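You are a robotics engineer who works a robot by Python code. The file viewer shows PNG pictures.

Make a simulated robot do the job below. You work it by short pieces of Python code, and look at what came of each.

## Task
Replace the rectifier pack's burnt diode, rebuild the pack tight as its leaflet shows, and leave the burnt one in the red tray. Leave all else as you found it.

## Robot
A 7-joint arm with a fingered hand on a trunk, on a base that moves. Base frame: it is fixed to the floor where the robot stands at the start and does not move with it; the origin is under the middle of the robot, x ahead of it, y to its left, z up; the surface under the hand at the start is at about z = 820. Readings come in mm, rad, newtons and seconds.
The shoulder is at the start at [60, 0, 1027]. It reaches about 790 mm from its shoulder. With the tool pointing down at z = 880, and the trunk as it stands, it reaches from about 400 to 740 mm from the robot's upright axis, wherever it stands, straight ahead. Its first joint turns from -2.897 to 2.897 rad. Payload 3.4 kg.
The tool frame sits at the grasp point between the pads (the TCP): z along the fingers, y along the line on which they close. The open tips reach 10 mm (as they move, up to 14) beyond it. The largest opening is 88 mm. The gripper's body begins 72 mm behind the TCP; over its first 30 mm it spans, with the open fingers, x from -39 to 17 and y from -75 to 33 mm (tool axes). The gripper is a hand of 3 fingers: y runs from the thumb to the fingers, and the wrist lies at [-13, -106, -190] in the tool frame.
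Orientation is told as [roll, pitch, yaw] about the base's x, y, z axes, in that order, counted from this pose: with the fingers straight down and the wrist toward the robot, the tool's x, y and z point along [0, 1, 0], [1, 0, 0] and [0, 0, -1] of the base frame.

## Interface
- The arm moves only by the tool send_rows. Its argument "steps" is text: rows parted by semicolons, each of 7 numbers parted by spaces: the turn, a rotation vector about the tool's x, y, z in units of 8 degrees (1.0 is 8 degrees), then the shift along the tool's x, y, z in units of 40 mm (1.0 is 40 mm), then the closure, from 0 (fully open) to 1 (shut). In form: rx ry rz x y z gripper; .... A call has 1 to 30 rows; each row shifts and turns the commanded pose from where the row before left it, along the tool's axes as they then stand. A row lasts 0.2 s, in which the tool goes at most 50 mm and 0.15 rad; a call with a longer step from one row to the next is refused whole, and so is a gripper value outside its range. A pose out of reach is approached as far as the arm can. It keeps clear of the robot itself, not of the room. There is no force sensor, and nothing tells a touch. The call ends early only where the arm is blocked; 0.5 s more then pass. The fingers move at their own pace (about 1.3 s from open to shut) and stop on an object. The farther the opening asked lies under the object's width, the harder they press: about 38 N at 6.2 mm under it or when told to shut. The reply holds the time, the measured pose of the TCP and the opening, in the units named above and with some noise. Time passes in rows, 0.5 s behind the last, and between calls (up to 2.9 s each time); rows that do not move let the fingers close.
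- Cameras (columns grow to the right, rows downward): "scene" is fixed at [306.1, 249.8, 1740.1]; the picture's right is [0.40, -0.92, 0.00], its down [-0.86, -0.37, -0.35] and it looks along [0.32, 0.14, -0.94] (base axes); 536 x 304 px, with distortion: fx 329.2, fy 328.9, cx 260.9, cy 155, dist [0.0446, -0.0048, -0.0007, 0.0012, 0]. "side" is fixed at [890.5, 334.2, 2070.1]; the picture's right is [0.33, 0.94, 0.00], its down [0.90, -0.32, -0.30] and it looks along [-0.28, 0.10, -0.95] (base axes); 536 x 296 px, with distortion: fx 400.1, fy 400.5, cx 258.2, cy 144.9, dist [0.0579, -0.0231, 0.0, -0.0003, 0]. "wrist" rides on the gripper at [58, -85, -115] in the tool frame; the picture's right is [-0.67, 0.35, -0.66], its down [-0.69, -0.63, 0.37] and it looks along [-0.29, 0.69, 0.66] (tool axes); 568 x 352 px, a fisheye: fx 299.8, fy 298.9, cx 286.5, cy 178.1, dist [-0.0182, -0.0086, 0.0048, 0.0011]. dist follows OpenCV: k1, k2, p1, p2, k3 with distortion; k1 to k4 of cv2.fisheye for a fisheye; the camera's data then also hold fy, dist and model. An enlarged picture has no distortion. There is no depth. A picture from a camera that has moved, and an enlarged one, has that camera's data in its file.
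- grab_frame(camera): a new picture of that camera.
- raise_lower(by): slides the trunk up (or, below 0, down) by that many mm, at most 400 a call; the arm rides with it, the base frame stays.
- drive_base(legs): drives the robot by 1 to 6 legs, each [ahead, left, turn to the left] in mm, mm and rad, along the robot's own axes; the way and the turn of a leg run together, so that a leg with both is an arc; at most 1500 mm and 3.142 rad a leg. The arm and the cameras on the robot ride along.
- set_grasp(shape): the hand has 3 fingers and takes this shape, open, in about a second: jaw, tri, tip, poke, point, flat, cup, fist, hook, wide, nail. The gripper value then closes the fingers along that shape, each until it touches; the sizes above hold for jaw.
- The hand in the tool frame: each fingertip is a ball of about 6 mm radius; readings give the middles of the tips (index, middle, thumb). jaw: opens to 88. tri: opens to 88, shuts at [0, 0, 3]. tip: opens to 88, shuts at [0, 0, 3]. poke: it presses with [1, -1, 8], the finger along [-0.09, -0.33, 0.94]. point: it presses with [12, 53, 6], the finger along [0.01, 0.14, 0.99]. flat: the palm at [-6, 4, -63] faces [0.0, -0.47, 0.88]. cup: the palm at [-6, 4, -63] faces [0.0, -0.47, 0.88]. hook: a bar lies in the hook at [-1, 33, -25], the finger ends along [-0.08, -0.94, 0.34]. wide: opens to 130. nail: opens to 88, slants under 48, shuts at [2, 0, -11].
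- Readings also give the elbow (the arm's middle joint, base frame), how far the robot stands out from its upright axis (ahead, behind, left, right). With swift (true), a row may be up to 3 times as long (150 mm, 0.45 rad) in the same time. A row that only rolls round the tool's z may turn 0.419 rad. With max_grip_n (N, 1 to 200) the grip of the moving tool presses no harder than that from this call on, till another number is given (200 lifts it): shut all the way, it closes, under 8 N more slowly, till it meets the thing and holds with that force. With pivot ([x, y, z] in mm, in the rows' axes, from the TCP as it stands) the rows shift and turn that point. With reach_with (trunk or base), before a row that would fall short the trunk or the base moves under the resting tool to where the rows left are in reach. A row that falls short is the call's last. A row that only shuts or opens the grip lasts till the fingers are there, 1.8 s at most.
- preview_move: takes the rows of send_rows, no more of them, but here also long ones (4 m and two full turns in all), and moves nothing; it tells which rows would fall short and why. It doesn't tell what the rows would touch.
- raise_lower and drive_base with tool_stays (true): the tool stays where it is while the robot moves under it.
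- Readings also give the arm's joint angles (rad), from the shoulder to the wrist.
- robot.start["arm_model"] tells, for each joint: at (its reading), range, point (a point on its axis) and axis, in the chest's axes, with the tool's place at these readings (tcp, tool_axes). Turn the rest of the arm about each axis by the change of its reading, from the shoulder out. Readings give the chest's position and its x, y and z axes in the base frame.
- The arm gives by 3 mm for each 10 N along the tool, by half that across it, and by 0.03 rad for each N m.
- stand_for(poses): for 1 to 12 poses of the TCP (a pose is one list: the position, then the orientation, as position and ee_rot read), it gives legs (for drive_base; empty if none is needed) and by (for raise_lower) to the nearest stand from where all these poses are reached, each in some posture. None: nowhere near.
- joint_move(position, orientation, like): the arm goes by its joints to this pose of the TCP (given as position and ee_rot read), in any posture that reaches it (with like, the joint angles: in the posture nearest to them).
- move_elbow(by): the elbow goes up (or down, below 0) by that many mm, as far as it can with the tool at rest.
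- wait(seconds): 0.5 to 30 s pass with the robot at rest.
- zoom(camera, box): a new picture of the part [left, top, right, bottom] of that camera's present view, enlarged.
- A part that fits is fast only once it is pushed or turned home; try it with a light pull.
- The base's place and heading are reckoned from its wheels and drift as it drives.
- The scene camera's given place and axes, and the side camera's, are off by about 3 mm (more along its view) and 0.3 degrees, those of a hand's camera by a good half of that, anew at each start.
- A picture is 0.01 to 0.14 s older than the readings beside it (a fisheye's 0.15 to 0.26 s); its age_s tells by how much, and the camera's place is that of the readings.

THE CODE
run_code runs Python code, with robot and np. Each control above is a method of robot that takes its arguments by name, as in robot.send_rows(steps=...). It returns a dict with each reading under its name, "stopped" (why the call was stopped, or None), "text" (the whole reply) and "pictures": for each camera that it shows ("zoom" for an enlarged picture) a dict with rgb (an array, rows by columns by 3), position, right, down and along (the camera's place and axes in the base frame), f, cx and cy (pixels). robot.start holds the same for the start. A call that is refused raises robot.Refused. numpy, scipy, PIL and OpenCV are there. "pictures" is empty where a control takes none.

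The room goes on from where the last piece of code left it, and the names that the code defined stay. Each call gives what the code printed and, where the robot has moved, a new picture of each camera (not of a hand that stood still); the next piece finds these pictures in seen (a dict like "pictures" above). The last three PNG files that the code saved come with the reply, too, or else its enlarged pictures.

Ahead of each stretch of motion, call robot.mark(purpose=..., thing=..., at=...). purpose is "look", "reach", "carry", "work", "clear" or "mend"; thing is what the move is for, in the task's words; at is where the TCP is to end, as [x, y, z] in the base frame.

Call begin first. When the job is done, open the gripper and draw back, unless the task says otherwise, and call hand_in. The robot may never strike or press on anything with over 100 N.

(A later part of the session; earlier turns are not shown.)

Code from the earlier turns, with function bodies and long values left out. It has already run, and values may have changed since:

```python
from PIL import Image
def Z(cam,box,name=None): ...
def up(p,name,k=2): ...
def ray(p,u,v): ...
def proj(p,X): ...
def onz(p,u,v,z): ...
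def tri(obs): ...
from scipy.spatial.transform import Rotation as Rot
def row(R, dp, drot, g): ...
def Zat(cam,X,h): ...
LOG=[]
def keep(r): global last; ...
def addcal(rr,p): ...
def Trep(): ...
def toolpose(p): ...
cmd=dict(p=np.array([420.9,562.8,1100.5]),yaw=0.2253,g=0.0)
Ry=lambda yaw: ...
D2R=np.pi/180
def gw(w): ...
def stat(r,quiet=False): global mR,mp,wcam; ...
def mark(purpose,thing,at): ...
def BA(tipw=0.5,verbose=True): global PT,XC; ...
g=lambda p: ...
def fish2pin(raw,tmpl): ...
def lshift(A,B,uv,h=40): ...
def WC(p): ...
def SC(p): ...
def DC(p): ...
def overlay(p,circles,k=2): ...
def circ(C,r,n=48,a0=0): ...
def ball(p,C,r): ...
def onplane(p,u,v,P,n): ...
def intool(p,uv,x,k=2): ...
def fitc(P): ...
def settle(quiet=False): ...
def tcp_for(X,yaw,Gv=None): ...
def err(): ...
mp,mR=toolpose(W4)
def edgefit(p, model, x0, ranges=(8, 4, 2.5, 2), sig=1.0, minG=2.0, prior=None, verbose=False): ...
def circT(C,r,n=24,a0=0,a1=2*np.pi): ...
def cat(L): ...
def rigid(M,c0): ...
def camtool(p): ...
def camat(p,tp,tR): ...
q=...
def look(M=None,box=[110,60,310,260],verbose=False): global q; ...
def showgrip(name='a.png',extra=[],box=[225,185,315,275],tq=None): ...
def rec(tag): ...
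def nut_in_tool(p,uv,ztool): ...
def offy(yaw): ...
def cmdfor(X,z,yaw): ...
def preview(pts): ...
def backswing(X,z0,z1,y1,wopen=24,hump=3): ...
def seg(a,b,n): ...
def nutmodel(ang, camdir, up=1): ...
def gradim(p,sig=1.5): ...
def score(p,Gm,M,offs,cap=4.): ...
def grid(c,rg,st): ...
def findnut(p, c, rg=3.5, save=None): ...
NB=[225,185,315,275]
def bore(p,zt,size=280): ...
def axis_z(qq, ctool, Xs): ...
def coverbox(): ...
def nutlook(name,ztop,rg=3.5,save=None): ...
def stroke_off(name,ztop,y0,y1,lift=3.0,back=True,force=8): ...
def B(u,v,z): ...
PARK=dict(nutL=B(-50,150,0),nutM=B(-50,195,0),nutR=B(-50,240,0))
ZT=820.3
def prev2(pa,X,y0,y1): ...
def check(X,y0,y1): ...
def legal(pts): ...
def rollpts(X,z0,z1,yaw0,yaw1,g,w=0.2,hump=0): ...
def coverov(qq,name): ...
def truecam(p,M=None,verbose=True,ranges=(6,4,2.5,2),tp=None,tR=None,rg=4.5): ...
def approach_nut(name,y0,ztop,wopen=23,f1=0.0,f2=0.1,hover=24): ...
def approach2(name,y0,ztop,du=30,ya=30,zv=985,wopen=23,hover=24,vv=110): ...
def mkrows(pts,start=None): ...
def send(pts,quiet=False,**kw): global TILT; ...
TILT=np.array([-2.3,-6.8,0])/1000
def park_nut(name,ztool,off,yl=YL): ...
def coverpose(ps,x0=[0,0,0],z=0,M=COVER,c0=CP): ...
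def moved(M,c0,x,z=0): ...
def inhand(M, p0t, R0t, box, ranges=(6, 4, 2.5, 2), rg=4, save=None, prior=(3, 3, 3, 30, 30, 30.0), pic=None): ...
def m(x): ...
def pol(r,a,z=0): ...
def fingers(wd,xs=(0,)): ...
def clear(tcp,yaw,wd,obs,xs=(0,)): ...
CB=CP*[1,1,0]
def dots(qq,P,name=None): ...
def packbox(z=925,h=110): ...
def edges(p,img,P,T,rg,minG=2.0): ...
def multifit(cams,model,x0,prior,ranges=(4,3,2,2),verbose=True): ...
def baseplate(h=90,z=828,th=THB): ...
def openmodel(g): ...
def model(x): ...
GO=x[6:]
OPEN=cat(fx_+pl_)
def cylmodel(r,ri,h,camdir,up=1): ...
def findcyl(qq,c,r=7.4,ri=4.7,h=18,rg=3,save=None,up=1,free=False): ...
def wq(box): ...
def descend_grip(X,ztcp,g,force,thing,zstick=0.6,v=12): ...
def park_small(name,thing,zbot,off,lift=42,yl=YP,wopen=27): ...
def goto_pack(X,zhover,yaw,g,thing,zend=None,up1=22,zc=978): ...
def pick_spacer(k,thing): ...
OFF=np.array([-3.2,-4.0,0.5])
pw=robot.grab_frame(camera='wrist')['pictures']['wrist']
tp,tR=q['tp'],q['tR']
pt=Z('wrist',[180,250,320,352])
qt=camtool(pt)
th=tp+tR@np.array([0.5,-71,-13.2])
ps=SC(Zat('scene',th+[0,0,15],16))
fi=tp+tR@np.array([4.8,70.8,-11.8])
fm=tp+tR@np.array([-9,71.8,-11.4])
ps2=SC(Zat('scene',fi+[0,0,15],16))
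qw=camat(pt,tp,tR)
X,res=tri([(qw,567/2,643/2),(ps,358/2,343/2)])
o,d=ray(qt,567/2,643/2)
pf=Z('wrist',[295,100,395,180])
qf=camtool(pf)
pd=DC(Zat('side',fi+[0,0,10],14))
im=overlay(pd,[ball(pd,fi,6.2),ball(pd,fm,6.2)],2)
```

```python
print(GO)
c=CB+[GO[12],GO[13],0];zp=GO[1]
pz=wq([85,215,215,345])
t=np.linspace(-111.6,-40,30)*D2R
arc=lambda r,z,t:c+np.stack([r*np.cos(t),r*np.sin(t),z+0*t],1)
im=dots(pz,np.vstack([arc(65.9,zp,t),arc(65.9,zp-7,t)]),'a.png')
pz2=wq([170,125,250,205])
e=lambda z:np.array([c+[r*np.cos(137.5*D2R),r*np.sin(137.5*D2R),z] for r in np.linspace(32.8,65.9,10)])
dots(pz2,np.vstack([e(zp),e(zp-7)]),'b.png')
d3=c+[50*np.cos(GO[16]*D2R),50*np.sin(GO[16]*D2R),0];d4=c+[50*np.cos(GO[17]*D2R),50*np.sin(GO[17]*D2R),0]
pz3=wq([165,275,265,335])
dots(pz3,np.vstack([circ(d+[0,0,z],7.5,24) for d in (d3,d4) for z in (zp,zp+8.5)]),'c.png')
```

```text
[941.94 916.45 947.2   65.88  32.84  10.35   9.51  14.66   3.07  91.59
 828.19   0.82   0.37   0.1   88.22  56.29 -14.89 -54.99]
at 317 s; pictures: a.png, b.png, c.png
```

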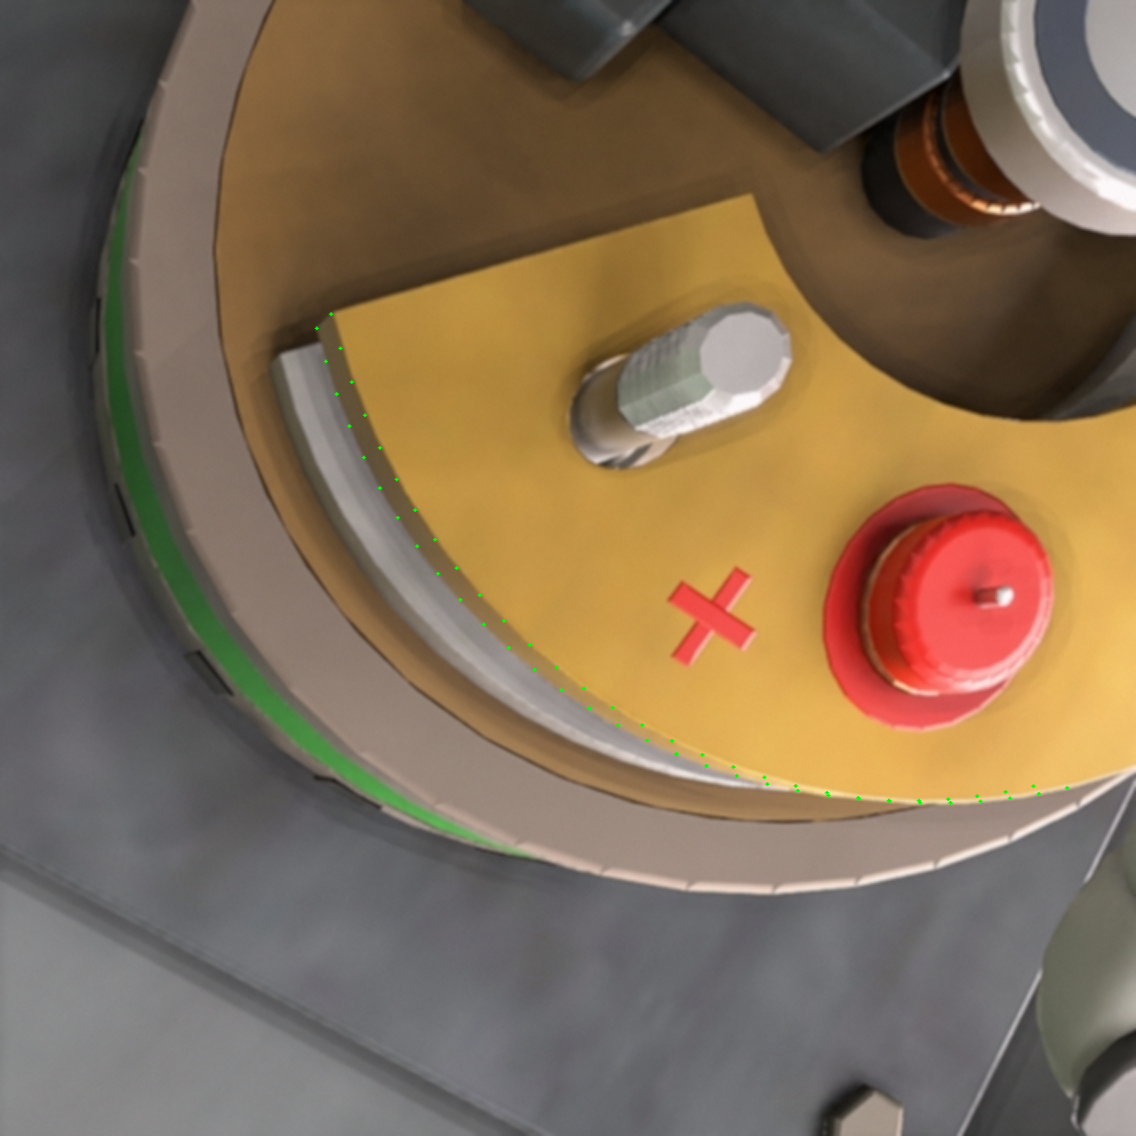

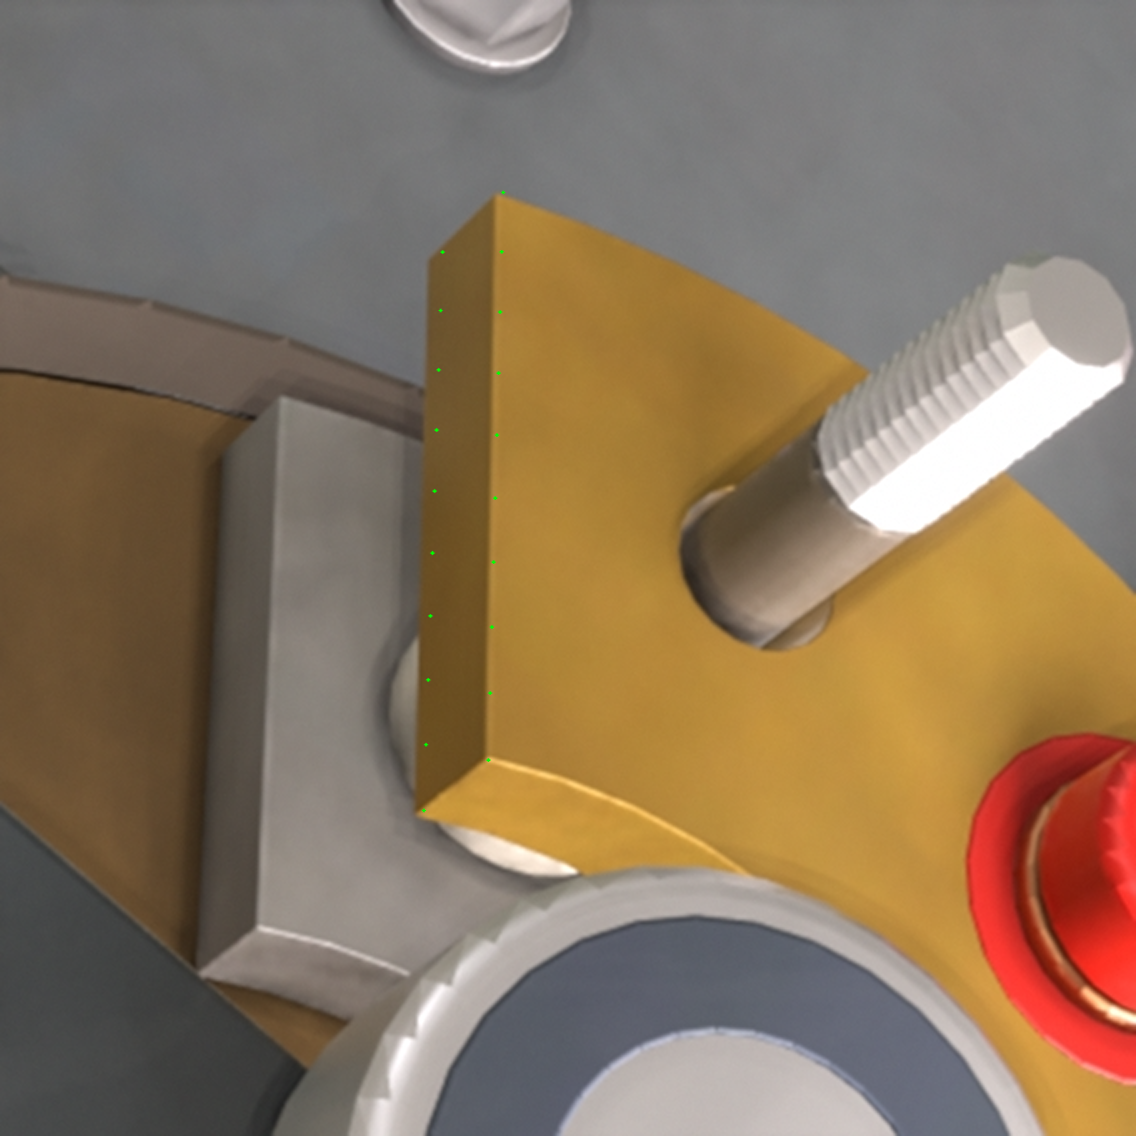

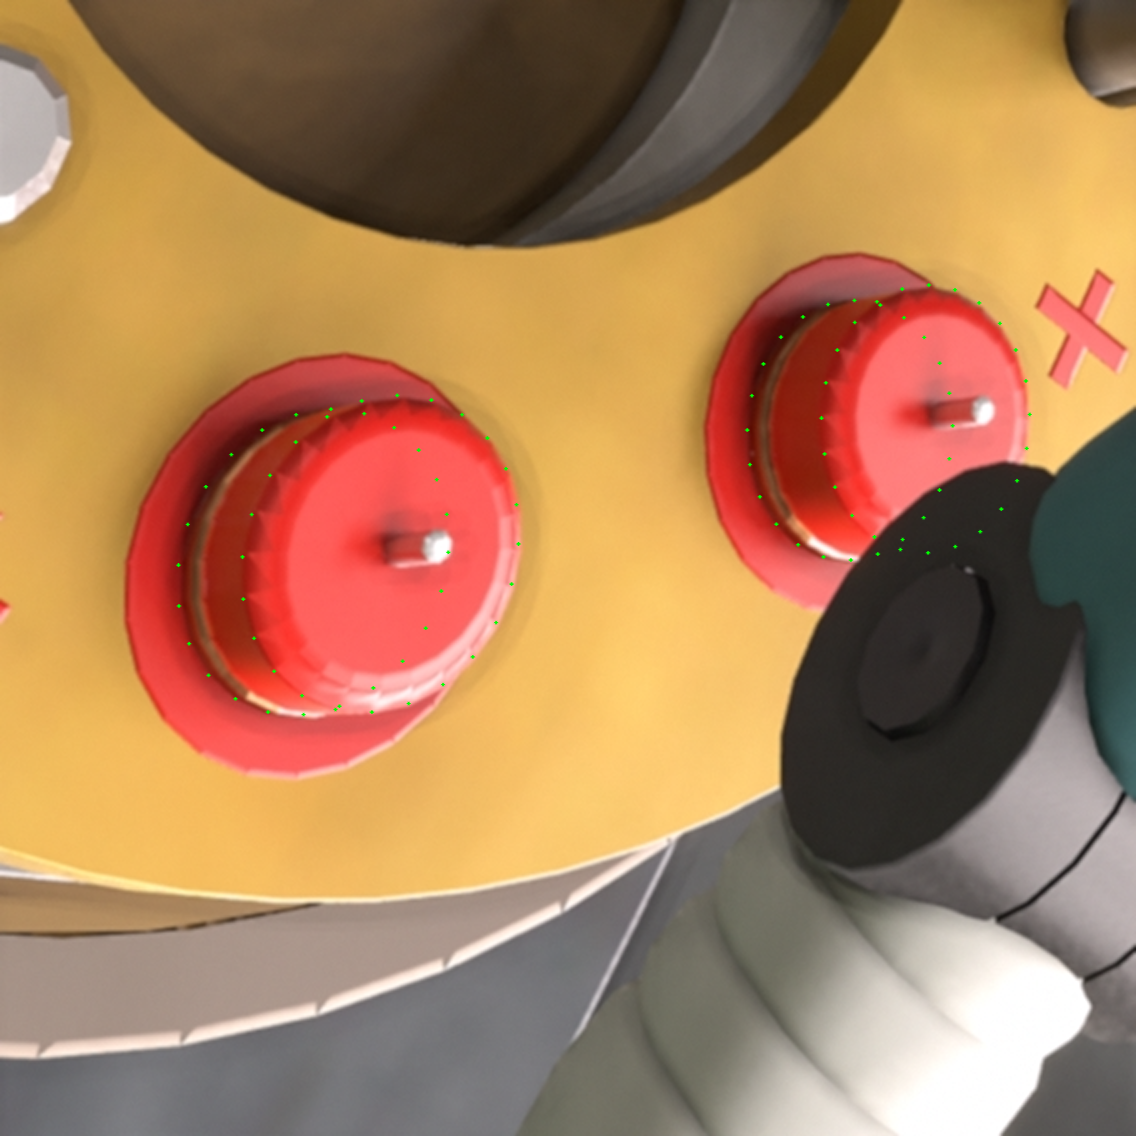

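```python
def onaxis(p,u,v,c):
    o,d=ray(p,u,v);s=((c[:2]-o[:2])@d[:2])/(d[:2]@d[:2]);X=o+s*d;return X[2],np.linalg.norm(X[:2]-c[:2])
for nm,d,pts in (('d4',d4,[(438,547),(398,551)]),('d3',d3,[(983,410),(940,413)])):
    for u,v in pts: print(nm,np.round(np.array(onaxis(pz3,u/2,v/2,d))-[zp,0],2))
# radius from side silhouettes
for nm,d,pts in (('d4',d4,[(310,415),(330,714),(198,570)]),('d3',d3,[(870,298),(850,560),(762,430)])):
    for u,v in pts:
        o,dd=ray(pz3,u/2,v/2);n=np.array([-dd[1],dd[0]]);n/=np.linalg.norm(n)
        print(nm,'lateral',round(float((o[:2]-d[:2])@n),2),'r on plate',round(float(np.linalg.norm(onz(pz3,u/2,v/2,zp+0.2)[:2]-d[:2])),2))
# thickness
for (u,v),(u2,v2) in (((488,759),(416,816)),((498,194),(429,261))):
    A=onz(pz2,u/2,v/2,zp);print('thick',zp-onaxis(pz2,u2/2,v2/2,A)[0], np.linalg.norm((A-c)[:2]),np.arctan2(*(A-c)[1::-1])/D2R)
A=onz(pz2,488/2,759/2,zp);print('lower top',onaxis(pz2,260/2,928/2,A),'bottom',onaxis(pz2,198/2,974/2,A))
A=onz(pz2,498/2,194/2,zp);print('lower top',onaxis(pz2,280/2,398/2,A),'bottom',onaxis(pz2,222/2,456/2,A))
print(last.keys())
```

```text
d4 [14.9   0.21]
d4 [10.21  0.17]
d3 [14.37  0.17]
d3 [9.86 0.02]
d4 lateral 7.25 r on plate 7.25
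d4 lateral -7.56 r on plate 7.76
d4 lateral 0.12 r on plate 6.47
d3 lateral 7.27 r on plate 7.66
d3 lateral -7.55 r on plate 7.56
d3 lateral 0.63 r on plate 6.52
thick 7.871608884581292 32.80951900243134 137.44928283539153
thick 7.932637204763864 65.6553970424077 137.7096027267893
lower top (np.float64(890.7208996431623), np.float64(0.37793947077938017)) bottom (np.float64(882.9179983522998), np.float64(0.49064383080866236))
lower top (np.float64(890.4684947654137), np.float64(0.402369084377353)) bottom (np.float64(882.5393887907603), np.float64(0.372425352538013))
dict_keys(['stopped', 'text', 't', 'position', 'ee_rot', 'width', 'shape', 'fingertips', 'joint angles', 'elbow', 'trunk travel left (down, up)', 'robot x, y, heading', 'stands out', 'chest position', 'chest axes', 'pictures'])
at 317 s; pictures: none, as the robot has not moved
```

```python
cmd['t']=np.zeros(2)
def Rt(yaw,t): return Ry(yaw)@Rot.from_rotvec([t[0],t[1],0]).as_matrix()
def Rc(): return Rt(cmd['yaw'],cmd['t'])
def path(wps,v=30,w=0.14,start=None,ease=True):
    # wps: (p,yaw,g[,v[,tilt]]) ; None keeps the last value
    c=start or cmd;P=[np.r_[c['p'],c['yaw'],c['g'],c['t']]];T=[0]
    for wp in wps:
        a=P[-1];tt=wp[4] if len(wp)>4 and wp[4] is not None else a[5:7]
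        b=np.r_[a[:3] if wp[0] is None else wp[0],a[3] if wp[1] is None else wp[1],a[4] if wp[2] is None else wp[2],tt]
        vv=wp[3] if len(wp)>3 and wp[3] is not None else v
        T.append(T[-1]+max(np.linalg.norm(b[:3]-a[:3])/vv,np.linalg.norm(b[[3,5,6]]-a[[3,5,6]])/w,1e-3));P.append(b)
    P=np.array(P);T=np.array(T);L=T[-1]
    n=int(np.ceil(L+(1.0 if ease and L>1.5 else 0)-1e-6));n=max(n,1)
    st=np.ones(n)
    if ease and L>1.5: st[0]=st[-1]=0.5
    s=np.cumsum(st)/st.sum()*L
    X=np.stack([np.interp(s,T,P[:,i]) for i in range(7)],1)
    return [(x[:3],x[3],x[4],x[5:7]) for x in X]
def full(pts,start=None):
    t=(start or cmd)['t'];out=[]
    for pt_ in pts:
        if len(pt_)>3:t=np.array(pt_[3],float)
        out.append((np.array(pt_[0],float),pt_[1],pt_[2],t))
    return out
def legal(pts):
    out=[];c=(cmd['p'],cmd['yaw'],cmd['g'],cmd['t'])
    for p,y,g,t in full(pts):
        d=np.linalg.norm(p-c[0]);a=np.linalg.norm(np.r_[y-c[1],t-c[3]]);pure=np.abs(t).max()<1e-9 and np.abs(c[3]).max()<1e-9;n=1
        while not((d/n<=49.5 and a/n<=0.149) or (pure and d/n<=1.5 and a/n<=0.415)):n+=1
        for i in range(1,n+1):out.append((c[0]+(p-c[0])*i/n,c[1]+(y-c[1])*i/n,g,c[3]+(t-c[3])*i/n))
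        c=(p,y,g,t)
    return out
def mkrows(pts,start=None):
    c=dict(start or cmd);rows=[];R=Rot.from_rotvec(TILT).as_matrix()@Rt(c['yaw'],c['t'])
    for i,(p,yaw,g,t) in enumerate(full(pts,start)):
        Rn=Rt(yaw,t);rv=Rot.from_matrix(R.T@Rn).as_rotvec()
        rows.append(row(R,p-c['p'],rv,g));R=Rn
        c=dict(p=p,yaw=yaw,g=g,t=t)
    return rows,c
def stat(r,quiet=False):
    global mp,mR,wcam
    wcam=r['pictures'].get('wrist') or robot.grab_frame(camera='wrist')['pictures']['wrist']
    addcal(r,wcam);mp,mR=toolpose(wcam)
    e=Rot.from_matrix(mR@Rc().T).as_rotvec()*1000
    LOG[-1]['cmd']=dict(cmd);LOG[-1]['mp']=mp;LOG[-1]['mR']=mR
    if not quiet: print('t',r['t'],'cmd',cmd['p'],round(cmd['yaw']/D2R,1),np.round(cmd['t']/D2R,1),'err',mp-cmd['p'],'mrad',np.round(e,1),'w',r['width'],r['fingertips'],'q',np.round(r['joint angles'],2),'trunk',r['trunk travel left (down, up)'][1])
def look(M=None,box=[110,60,310,260],verbose=False):
    global q
    pw=Z('wrist',box);q=truecam(pw,M,verbose=verbose);q['pw']=pw
    print('true-cmd',q['tp']-cmd['p'],'mrad',np.round(Rot.from_matrix(q['tR']@Rc().T).as_rotvec()*1000,1),'n',q['ninl']);return q
def prevlong(pts):
    k=int(np.ceil(len(pts)/29));pts=full(pts);return preview(pts[k-1::k]+[pts[-1]])
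PC=CB+[GO[12],GO[13],0];ZP=GO[1]
PSI=-24*D2R;TP=np.array([13.4*D2R,0])
def plate_grip(pc,zp,th=0.0):
    # TCP for the grip on the plate whose centre is pc, top zp, turned by th
    psi=PSI+th;e=np.array([np.cos(psi),np.sin(psi),0]);l=np.array([-e[1],e[0],0])
    d=pc*[1,1,0]+50*np.array([np.cos(GO[16]*D2R+th),np.sin(GO[16]*D2R+th),0]);al=(d-pc)@e;la=(d-pc)@l
    thumb=d-13.8*e+[0,0,zp+7.3]
    fin=d+e*(np.mean([np.sqrt(72**2-(la+x)**2) for x in (5,-9)])-al)+[0,0,zp-1.0]
    return (thumb+fin)/2-Rt(psi,TP)@np.array([0,0,2.6]),thumb,fin
TG,thb,fin=plate_grip(PC,ZP);print(TG,thb,fin,np.linalg.norm(thb-fin)-12.5,np.degrees(np.arctan2(thb[2]-fin[2],np.linalg.norm((thb-fin)[:2]))))
hov=TG+[0,0,32]-OFF
pa=path([((cmd['p']+hov)/2*[1,1,0]+[0,0,966],40*D2R,gw(50),None,TP*0.4),(hov+[0,0,10],PSI+0.1,gw(33),None,TP),(hov,PSI,None,8)],w=0.145)
PARK['plate']=B(-25,-195,0)
T2=plate_grip(PARK['plate'],ZT+8)[0]
print(len(pa),prevlong(pa+[(TG,PSI,0.6),(TG+[0,0,55],PSI,0.6),(T2*[1,1,0]+[0,0,975],PSI,0.6),(T2,PSI,0.6)]),T2)
```

```text
[536.31 358.9  922.13] [519.39 366.43 923.75] [552.13 351.85 915.45] 24.291286377365907 13.037980256839898
17 every row is in reach [555.79 163.21 833.98]
at 317 s; pictures: scene, wrist, side
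```

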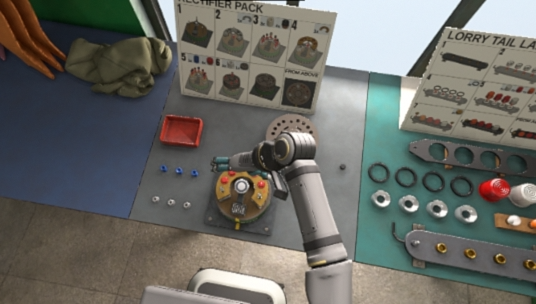

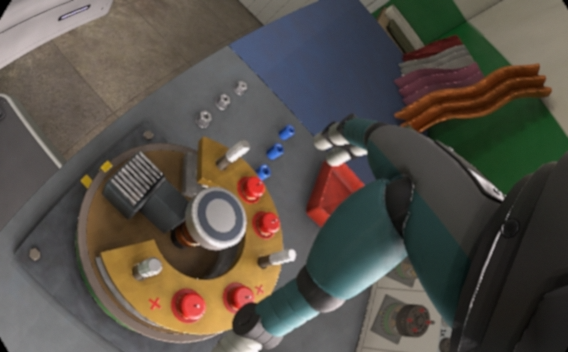

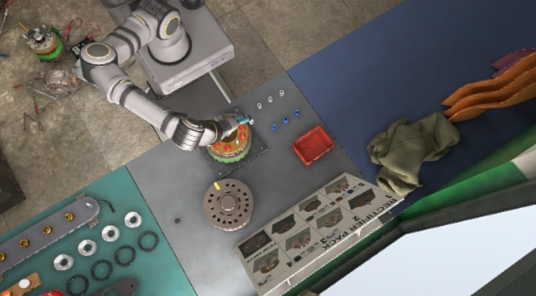

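```python
TP=np.array([13.0*D2R,0]);TG,thb,fin=plate_grip(PC,ZP);hov=TG+[0,0,28]-OFF
mark('reach','upper plate',TG)
keep(robot.set_grasp(shape='jaw'));cmd['g']=0.0
pa=path([((cmd['p']+hov)/2*[1,1,0]+[0,0,967],40*D2R,gw(50),None,TP*0.4),(hov+[0,0,12],PSI+0.12,gw(33),None,TP),(hov,PSI,None,8)],w=0.145)
send(pa,quiet=True);settle()
look(M=OPEN,box=packbox(),verbose=True);dots(q,OPEN[0],'a.png')
pg=wq(NB);up(pg,'b.png',2)
```

```text
t 322.7 cmd [539.5  362.91 949.64] -24.0 [13.  0.] err [-2.26 -3.89  0.23] mrad [ 1.5  1.4 -0.4] w 32.2 [[4.4, 23.4, 2.7], [-8.1, 21.6, 2.8], [0.2, -23.0, 3.3]] q [ 0.84  0.31  0.94  1.86 -0.69  0.87  1.08] trunk 90.0
edgefit [-0.72 -0.18 -0.92  1.15 -6.36 -0.75] n 338 / 436 inl 307 med 0.28
true-cmd [-2.98 -3.06  1.15] mrad [0.4 7.8 0.4] n 307
at 323 s; pictures: scene, wrist, side, a.png, b.png
```

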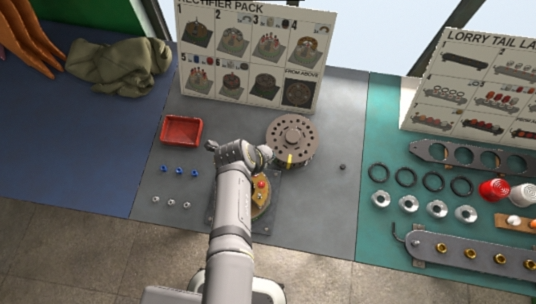

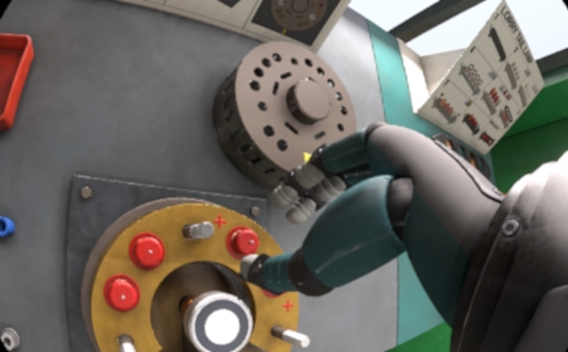

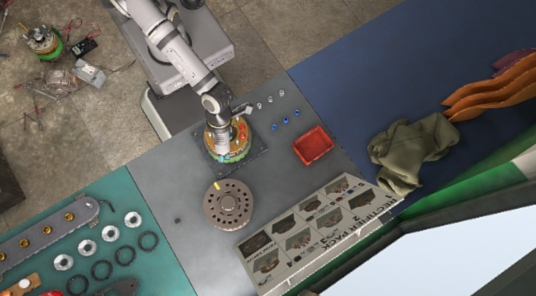

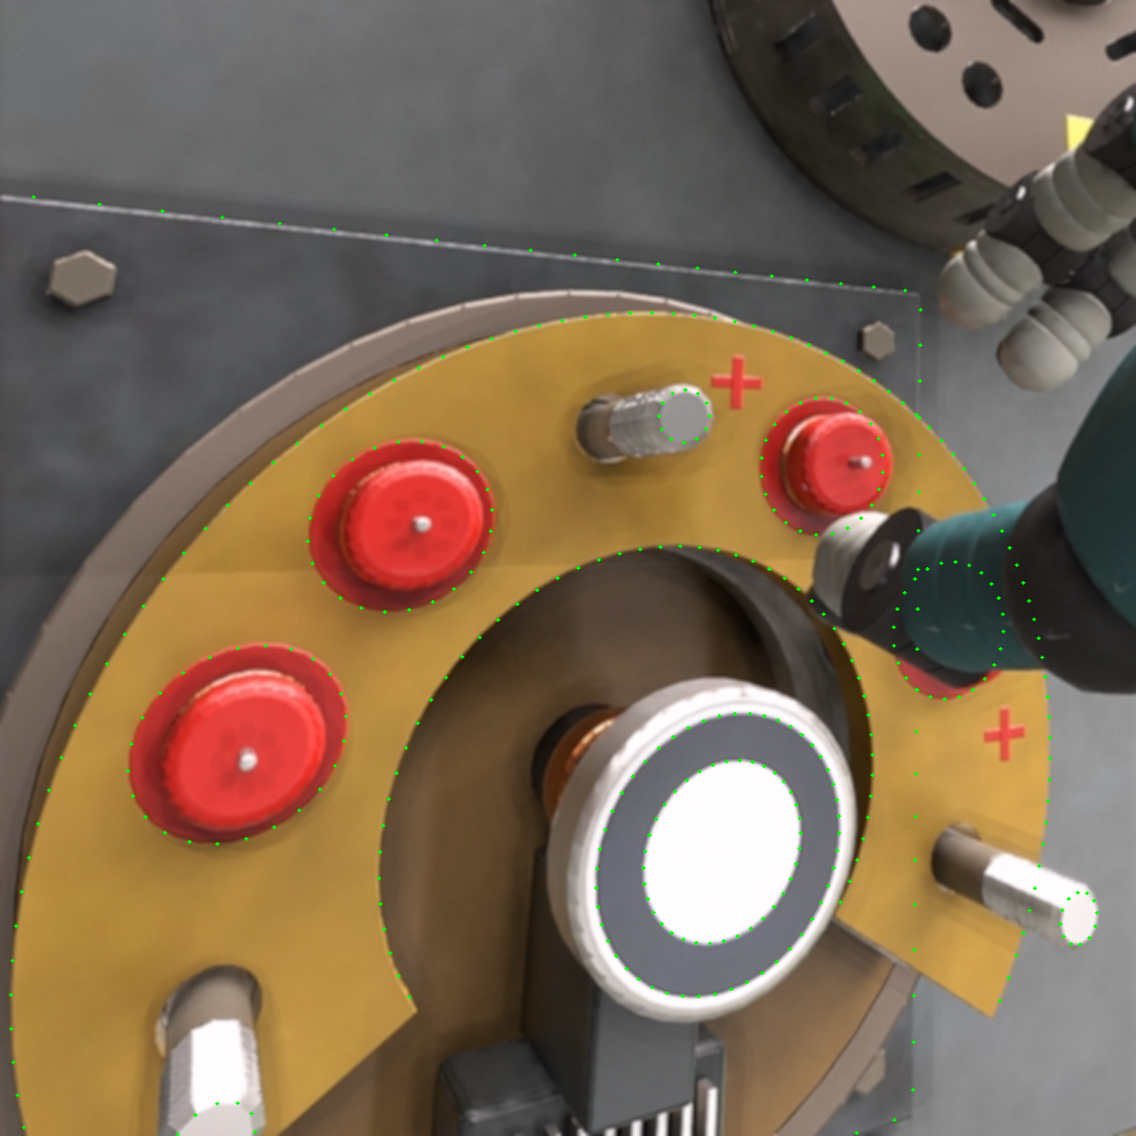

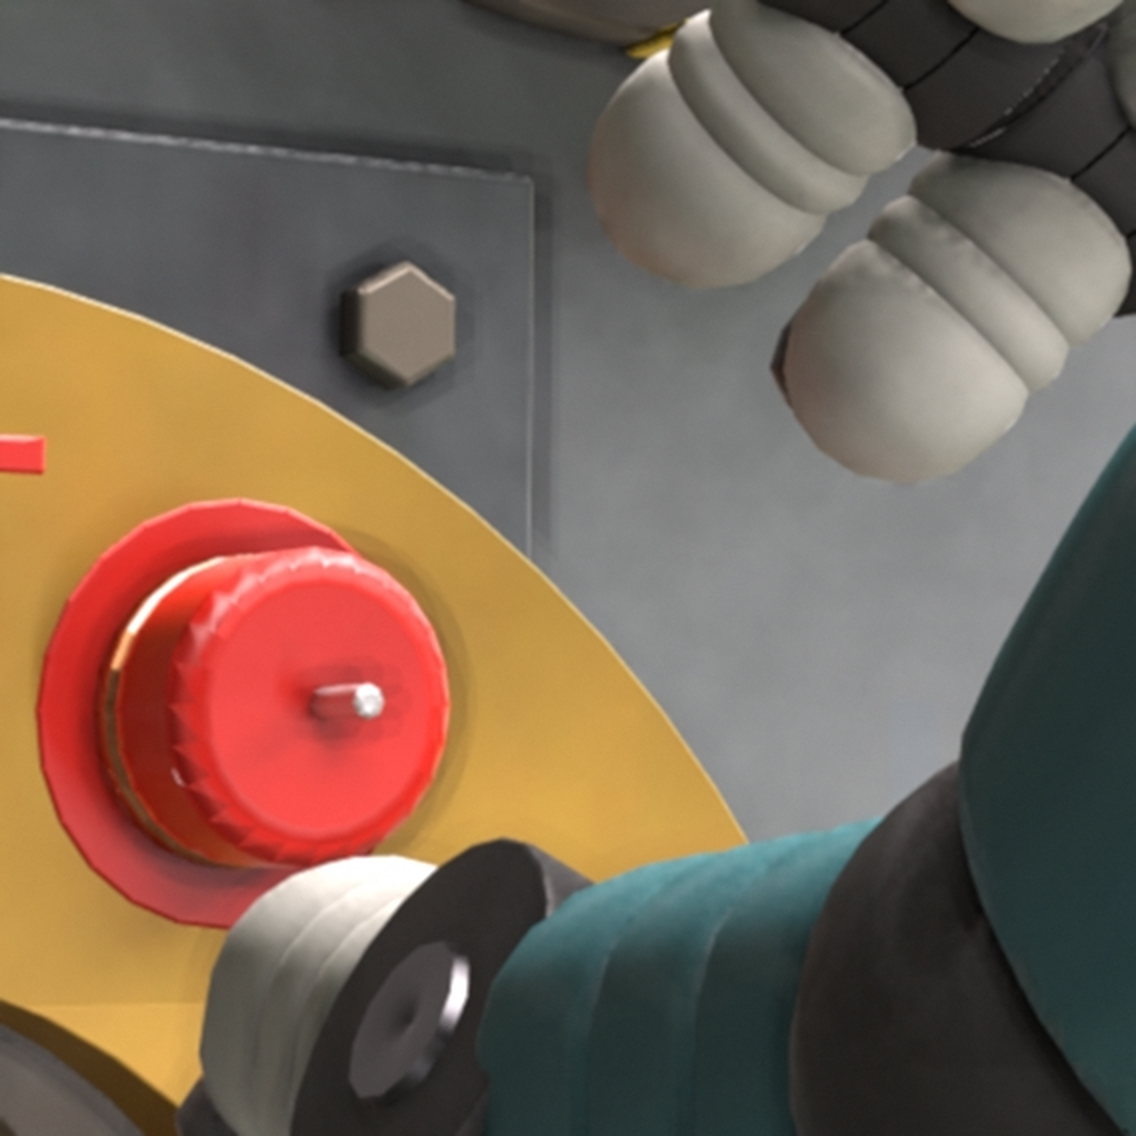

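```python
qt=camtool(pg);o,d=ray(qt,407/2,1020/2);Hh=o+d*(7.4-o[0])/d[0];print('hinge',Hh)
ft=np.array(last['fingertips'])
im=overlay(qt,[ball(qt,f,6.1) for f in ft],2);Image.fromarray(im).save('a.png')
R=q['tR']
for nm,P in (('idx',ft[0]),('mid',ft[1]),('thumb',ft[2]),('hinge',Hh*[0,1,1])):
    X=TG+R@P;print(nm,X,'r',np.linalg.norm((X-PC)[:2]).round(1),'to d3',np.linalg.norm((X-d3)[:2]).round(1),'z-zp',(X[2]-ZP).round(1))
pd=DC(Zat('side',q['tp']+[0,0,-10],14));im=overlay(pd,[ball(pd,q['tp']+R@f,6.1) for f in ft],2);Image.fromarray(im).save('b.png')
```

```text
hinge [  7.4  -29.87 -14.  ]
idx [558.3  353.91 914.07] r 77.2 to d3 27.2 z-zp -2.4
mid [551.6  343.21 914.42] r 74.4 to d3 26.4 z-zp -2.0
thumb [515.24 368.5  924.26] r 32.0 to d3 18.4 z-zp 7.8
hinge [512.74 369.45 942.68] r 29.4 to d3 21.1 z-zp 26.2
at 323 s; pictures: a.png, b.png
```

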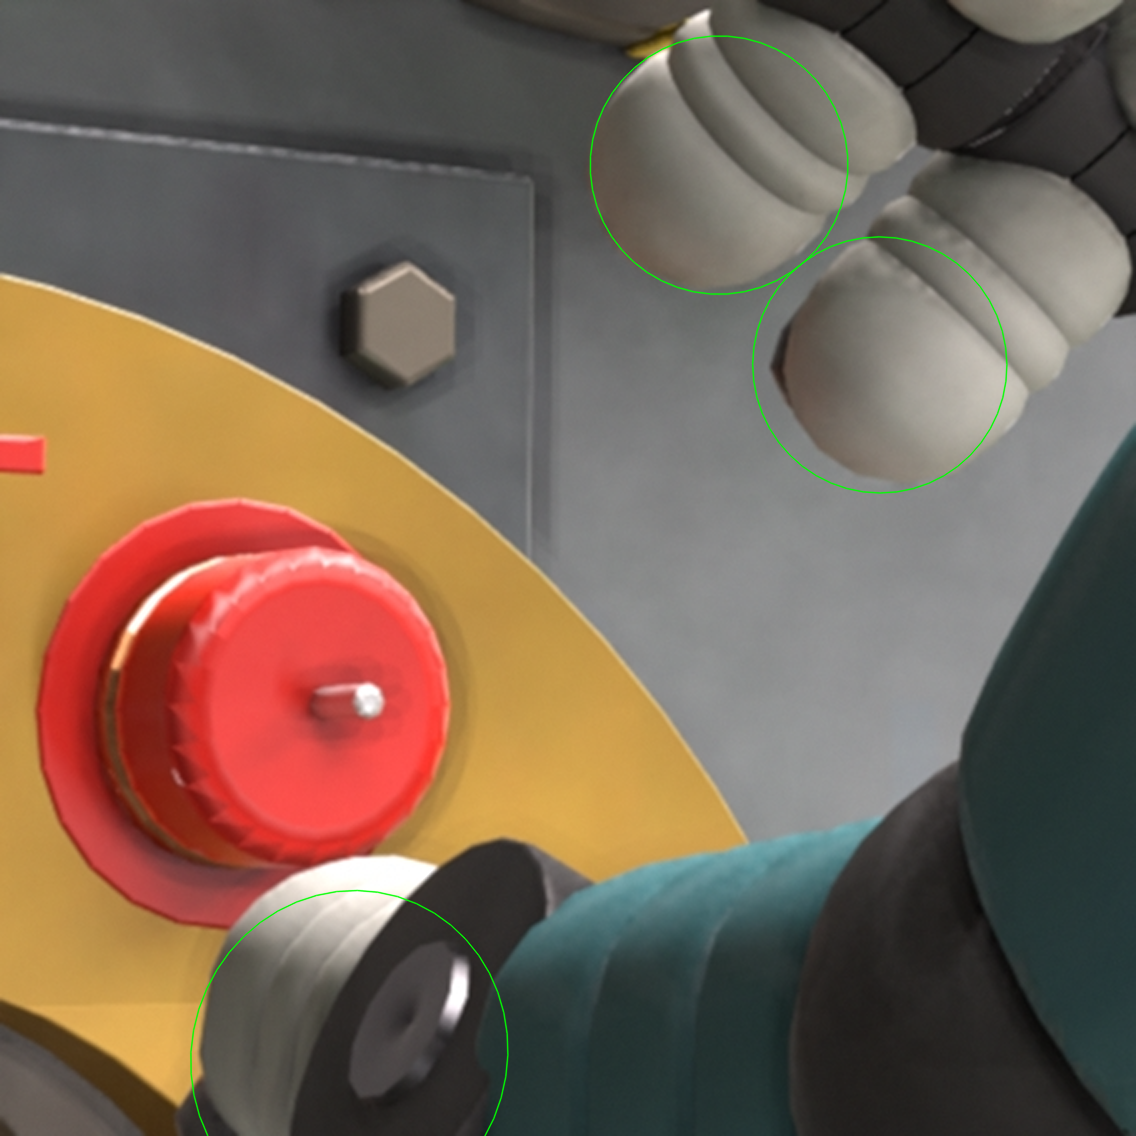

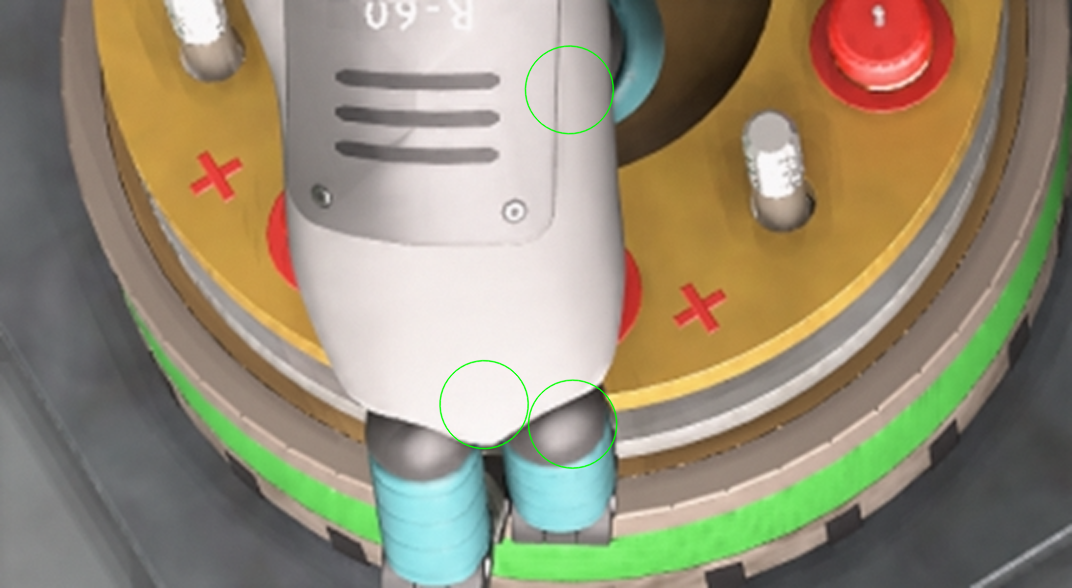

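```python
off=q['tp']-cmd['p'];off[2]=0.9
tg=TG-off+[0,0,0.2]
mark('reach','upper plate',TG)
send(path([(tg+[0,0,5],None,None,8),(tg,None,None,3)]),quiet=True);settle()
look(M=OPEN,box=packbox(),verbose=True);print('err',q['tp']-TG)
ft=np.array(last['fingertips']);R=q['tR']
for nm,P in (('idx',ft[0]),('mid',ft[1]),('thumb',ft[2])):
    X=q['tp']+R@P;print(nm,X,'r',np.linalg.norm((X-PC)[:2]).round(1),'to d3',np.linalg.norm((X-d3)[:2]).round(1),'z-zp',(X[2]-ZP).round(1))
dots(q,OPEN[0],'a.png');pg=wq(NB);up(pg,'b.png',2)
```

```text
t 324.8 cmd [539.28 361.96 921.44] -24.0 [13.  0.] err [-3.49 -2.86  1.67] mrad [ 2.2  1.2 -0.2] w 32.2 [[4.4, 23.4, 2.7], [-8.1, 21.6, 2.8], [0.2, -23.0, 3.3]] q [ 0.79  0.35  0.89  1.91 -0.77  0.8   1.15] trunk 90.0
edgefit [-0.41 -0.04  0.11  4.25 -4.44 -1.67] n 282 / 436 inl 244 med 0.4
true-cmd [-3.83 -3.57  1.56] mrad [-2.   5.6  1.5] n 244
err [-0.85 -0.52  0.86]
idx [557.47 353.4  914.99] r 76.5 to d3 26.5 z-zp -1.5
mid [550.78 342.69 915.35] r 73.9 to d3 26.1 z-zp -1.1
thumb [514.37 367.96 925.05] r 31.2 to d3 19.0 z-zp 8.6
at 325 s; pictures: scene, wrist, side, a.png, b.png
```

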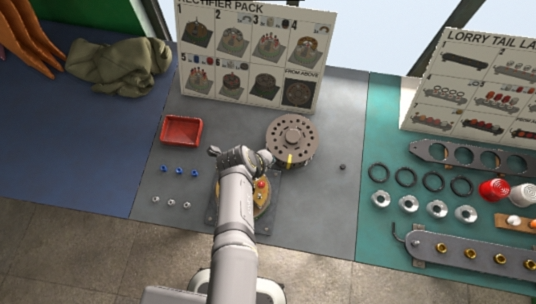

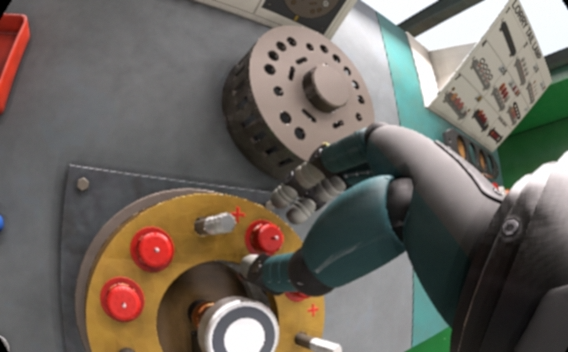

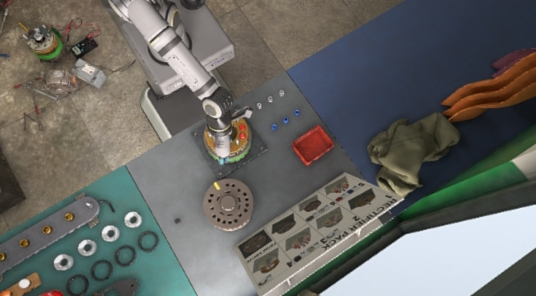

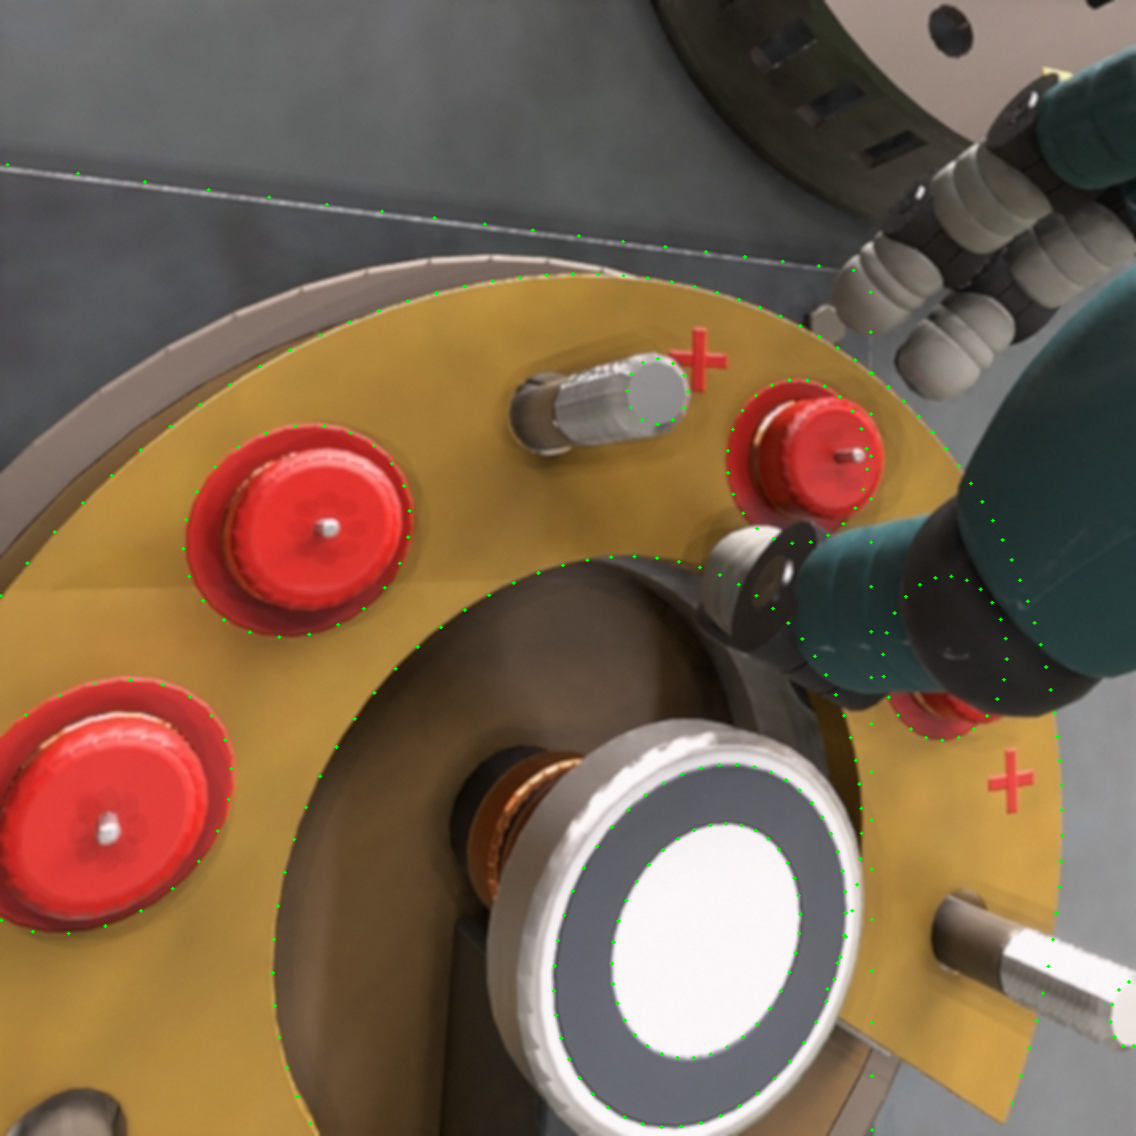

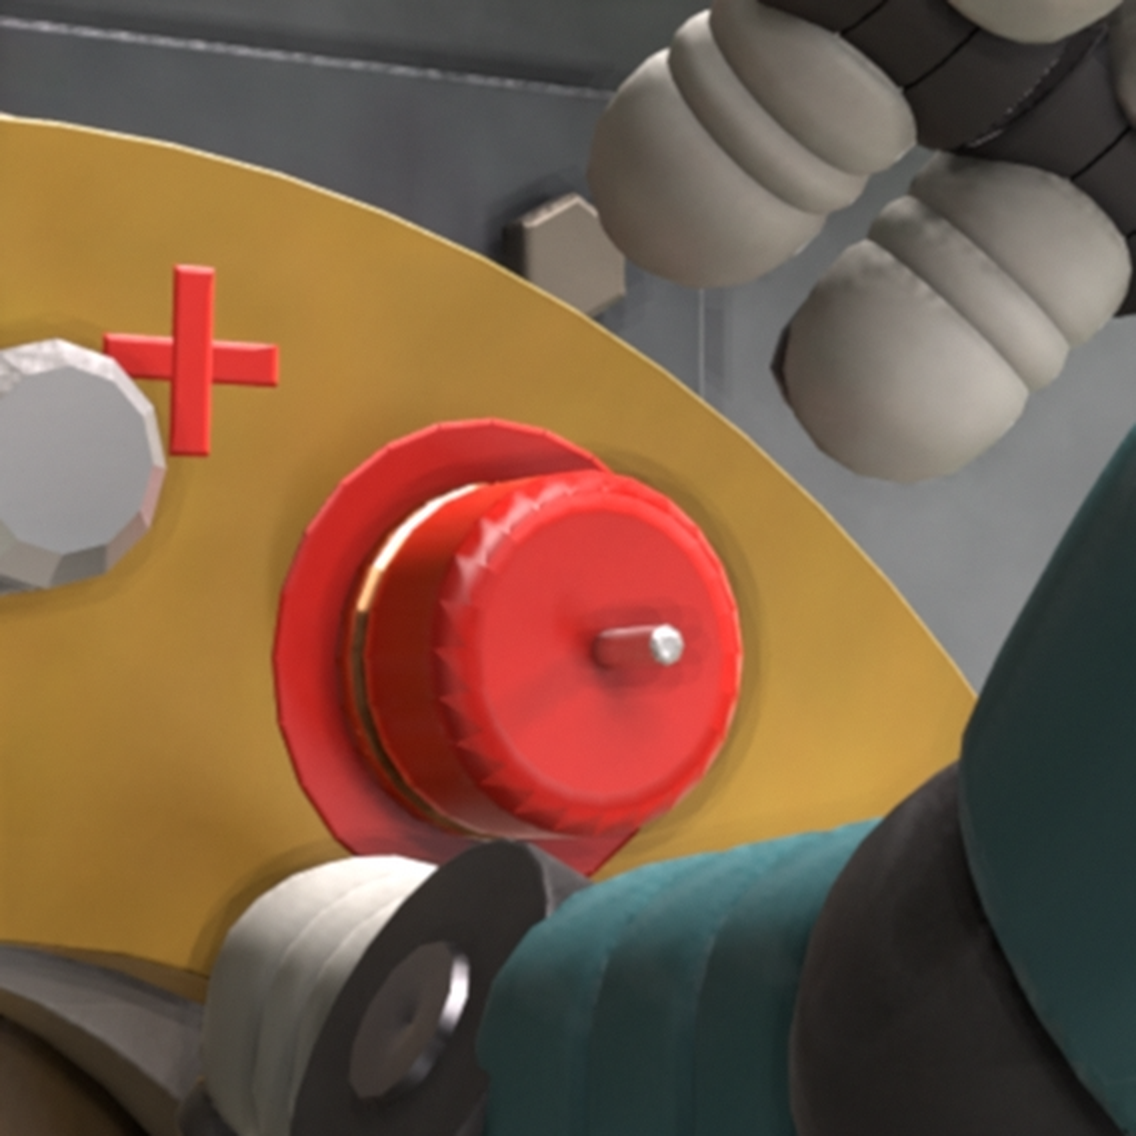

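```python
tg=cmd['p']+[0.9,0.5,-0.5]
mark('reach','upper plate',TG)
send([(tg,PSI,cmd['g']),(tg,PSI,gw(17))],quiet=True,max_grip_n=7);settle()
look(M=OPEN,box=packbox(),verbose=True);print('err',q['tp']-TG)
ft=np.array(last['fingertips']);R=q['tR']
for nm,P in (('idx',ft[0]),('mid',ft[1]),('thumb',ft[2])):
    X=q['tp']+R@P;print(nm,X,'r',np.linalg.norm((X-PC)[:2]).round(1),'to d3',np.linalg.norm((X-d3)[:2]).round(1),'z-zp',(X[2]-ZP).round(1))
dots(q,OPEN[0],'a.png');pg=wq(NB);up(pg,'b.png',2)
```

```text
t 326.5 cmd [540.18 362.46 920.94] -24.0 [13.  0.] err [-4.25 -2.99  0.23] mrad [2.5 2.1 0.7] w 23.4 [[4.9, 15.9, 3.1], [-8.7, 18.4, 2.5], [-0.5, -15.9, 1.4]] q [ 0.79  0.36  0.88  1.91 -0.77  0.8   1.16] trunk 90.0
edgefit [ -0.26  -0.29  -0.37   0.33 -10.72  -7.11] n 253 / 436 inl 183 med 0.53
true-cmd [-4.39 -2.74  0.59] mrad [ 2.1 12.9  7.7] n 183
err [-0.51  0.81 -0.61]
idx [551.22 358.31 914.73] r 69.3 to d3 19.4 z-zp -1.7
mid [548.14 344.82 914.76] r 70.6 to d3 22.7 z-zp -1.7
thumb [521.13 365.57 923.94] r 38.3 to d3 11.9 z-zp 7.5
at 327 s; pictures: scene, wrist, side, a.png, b.png
```

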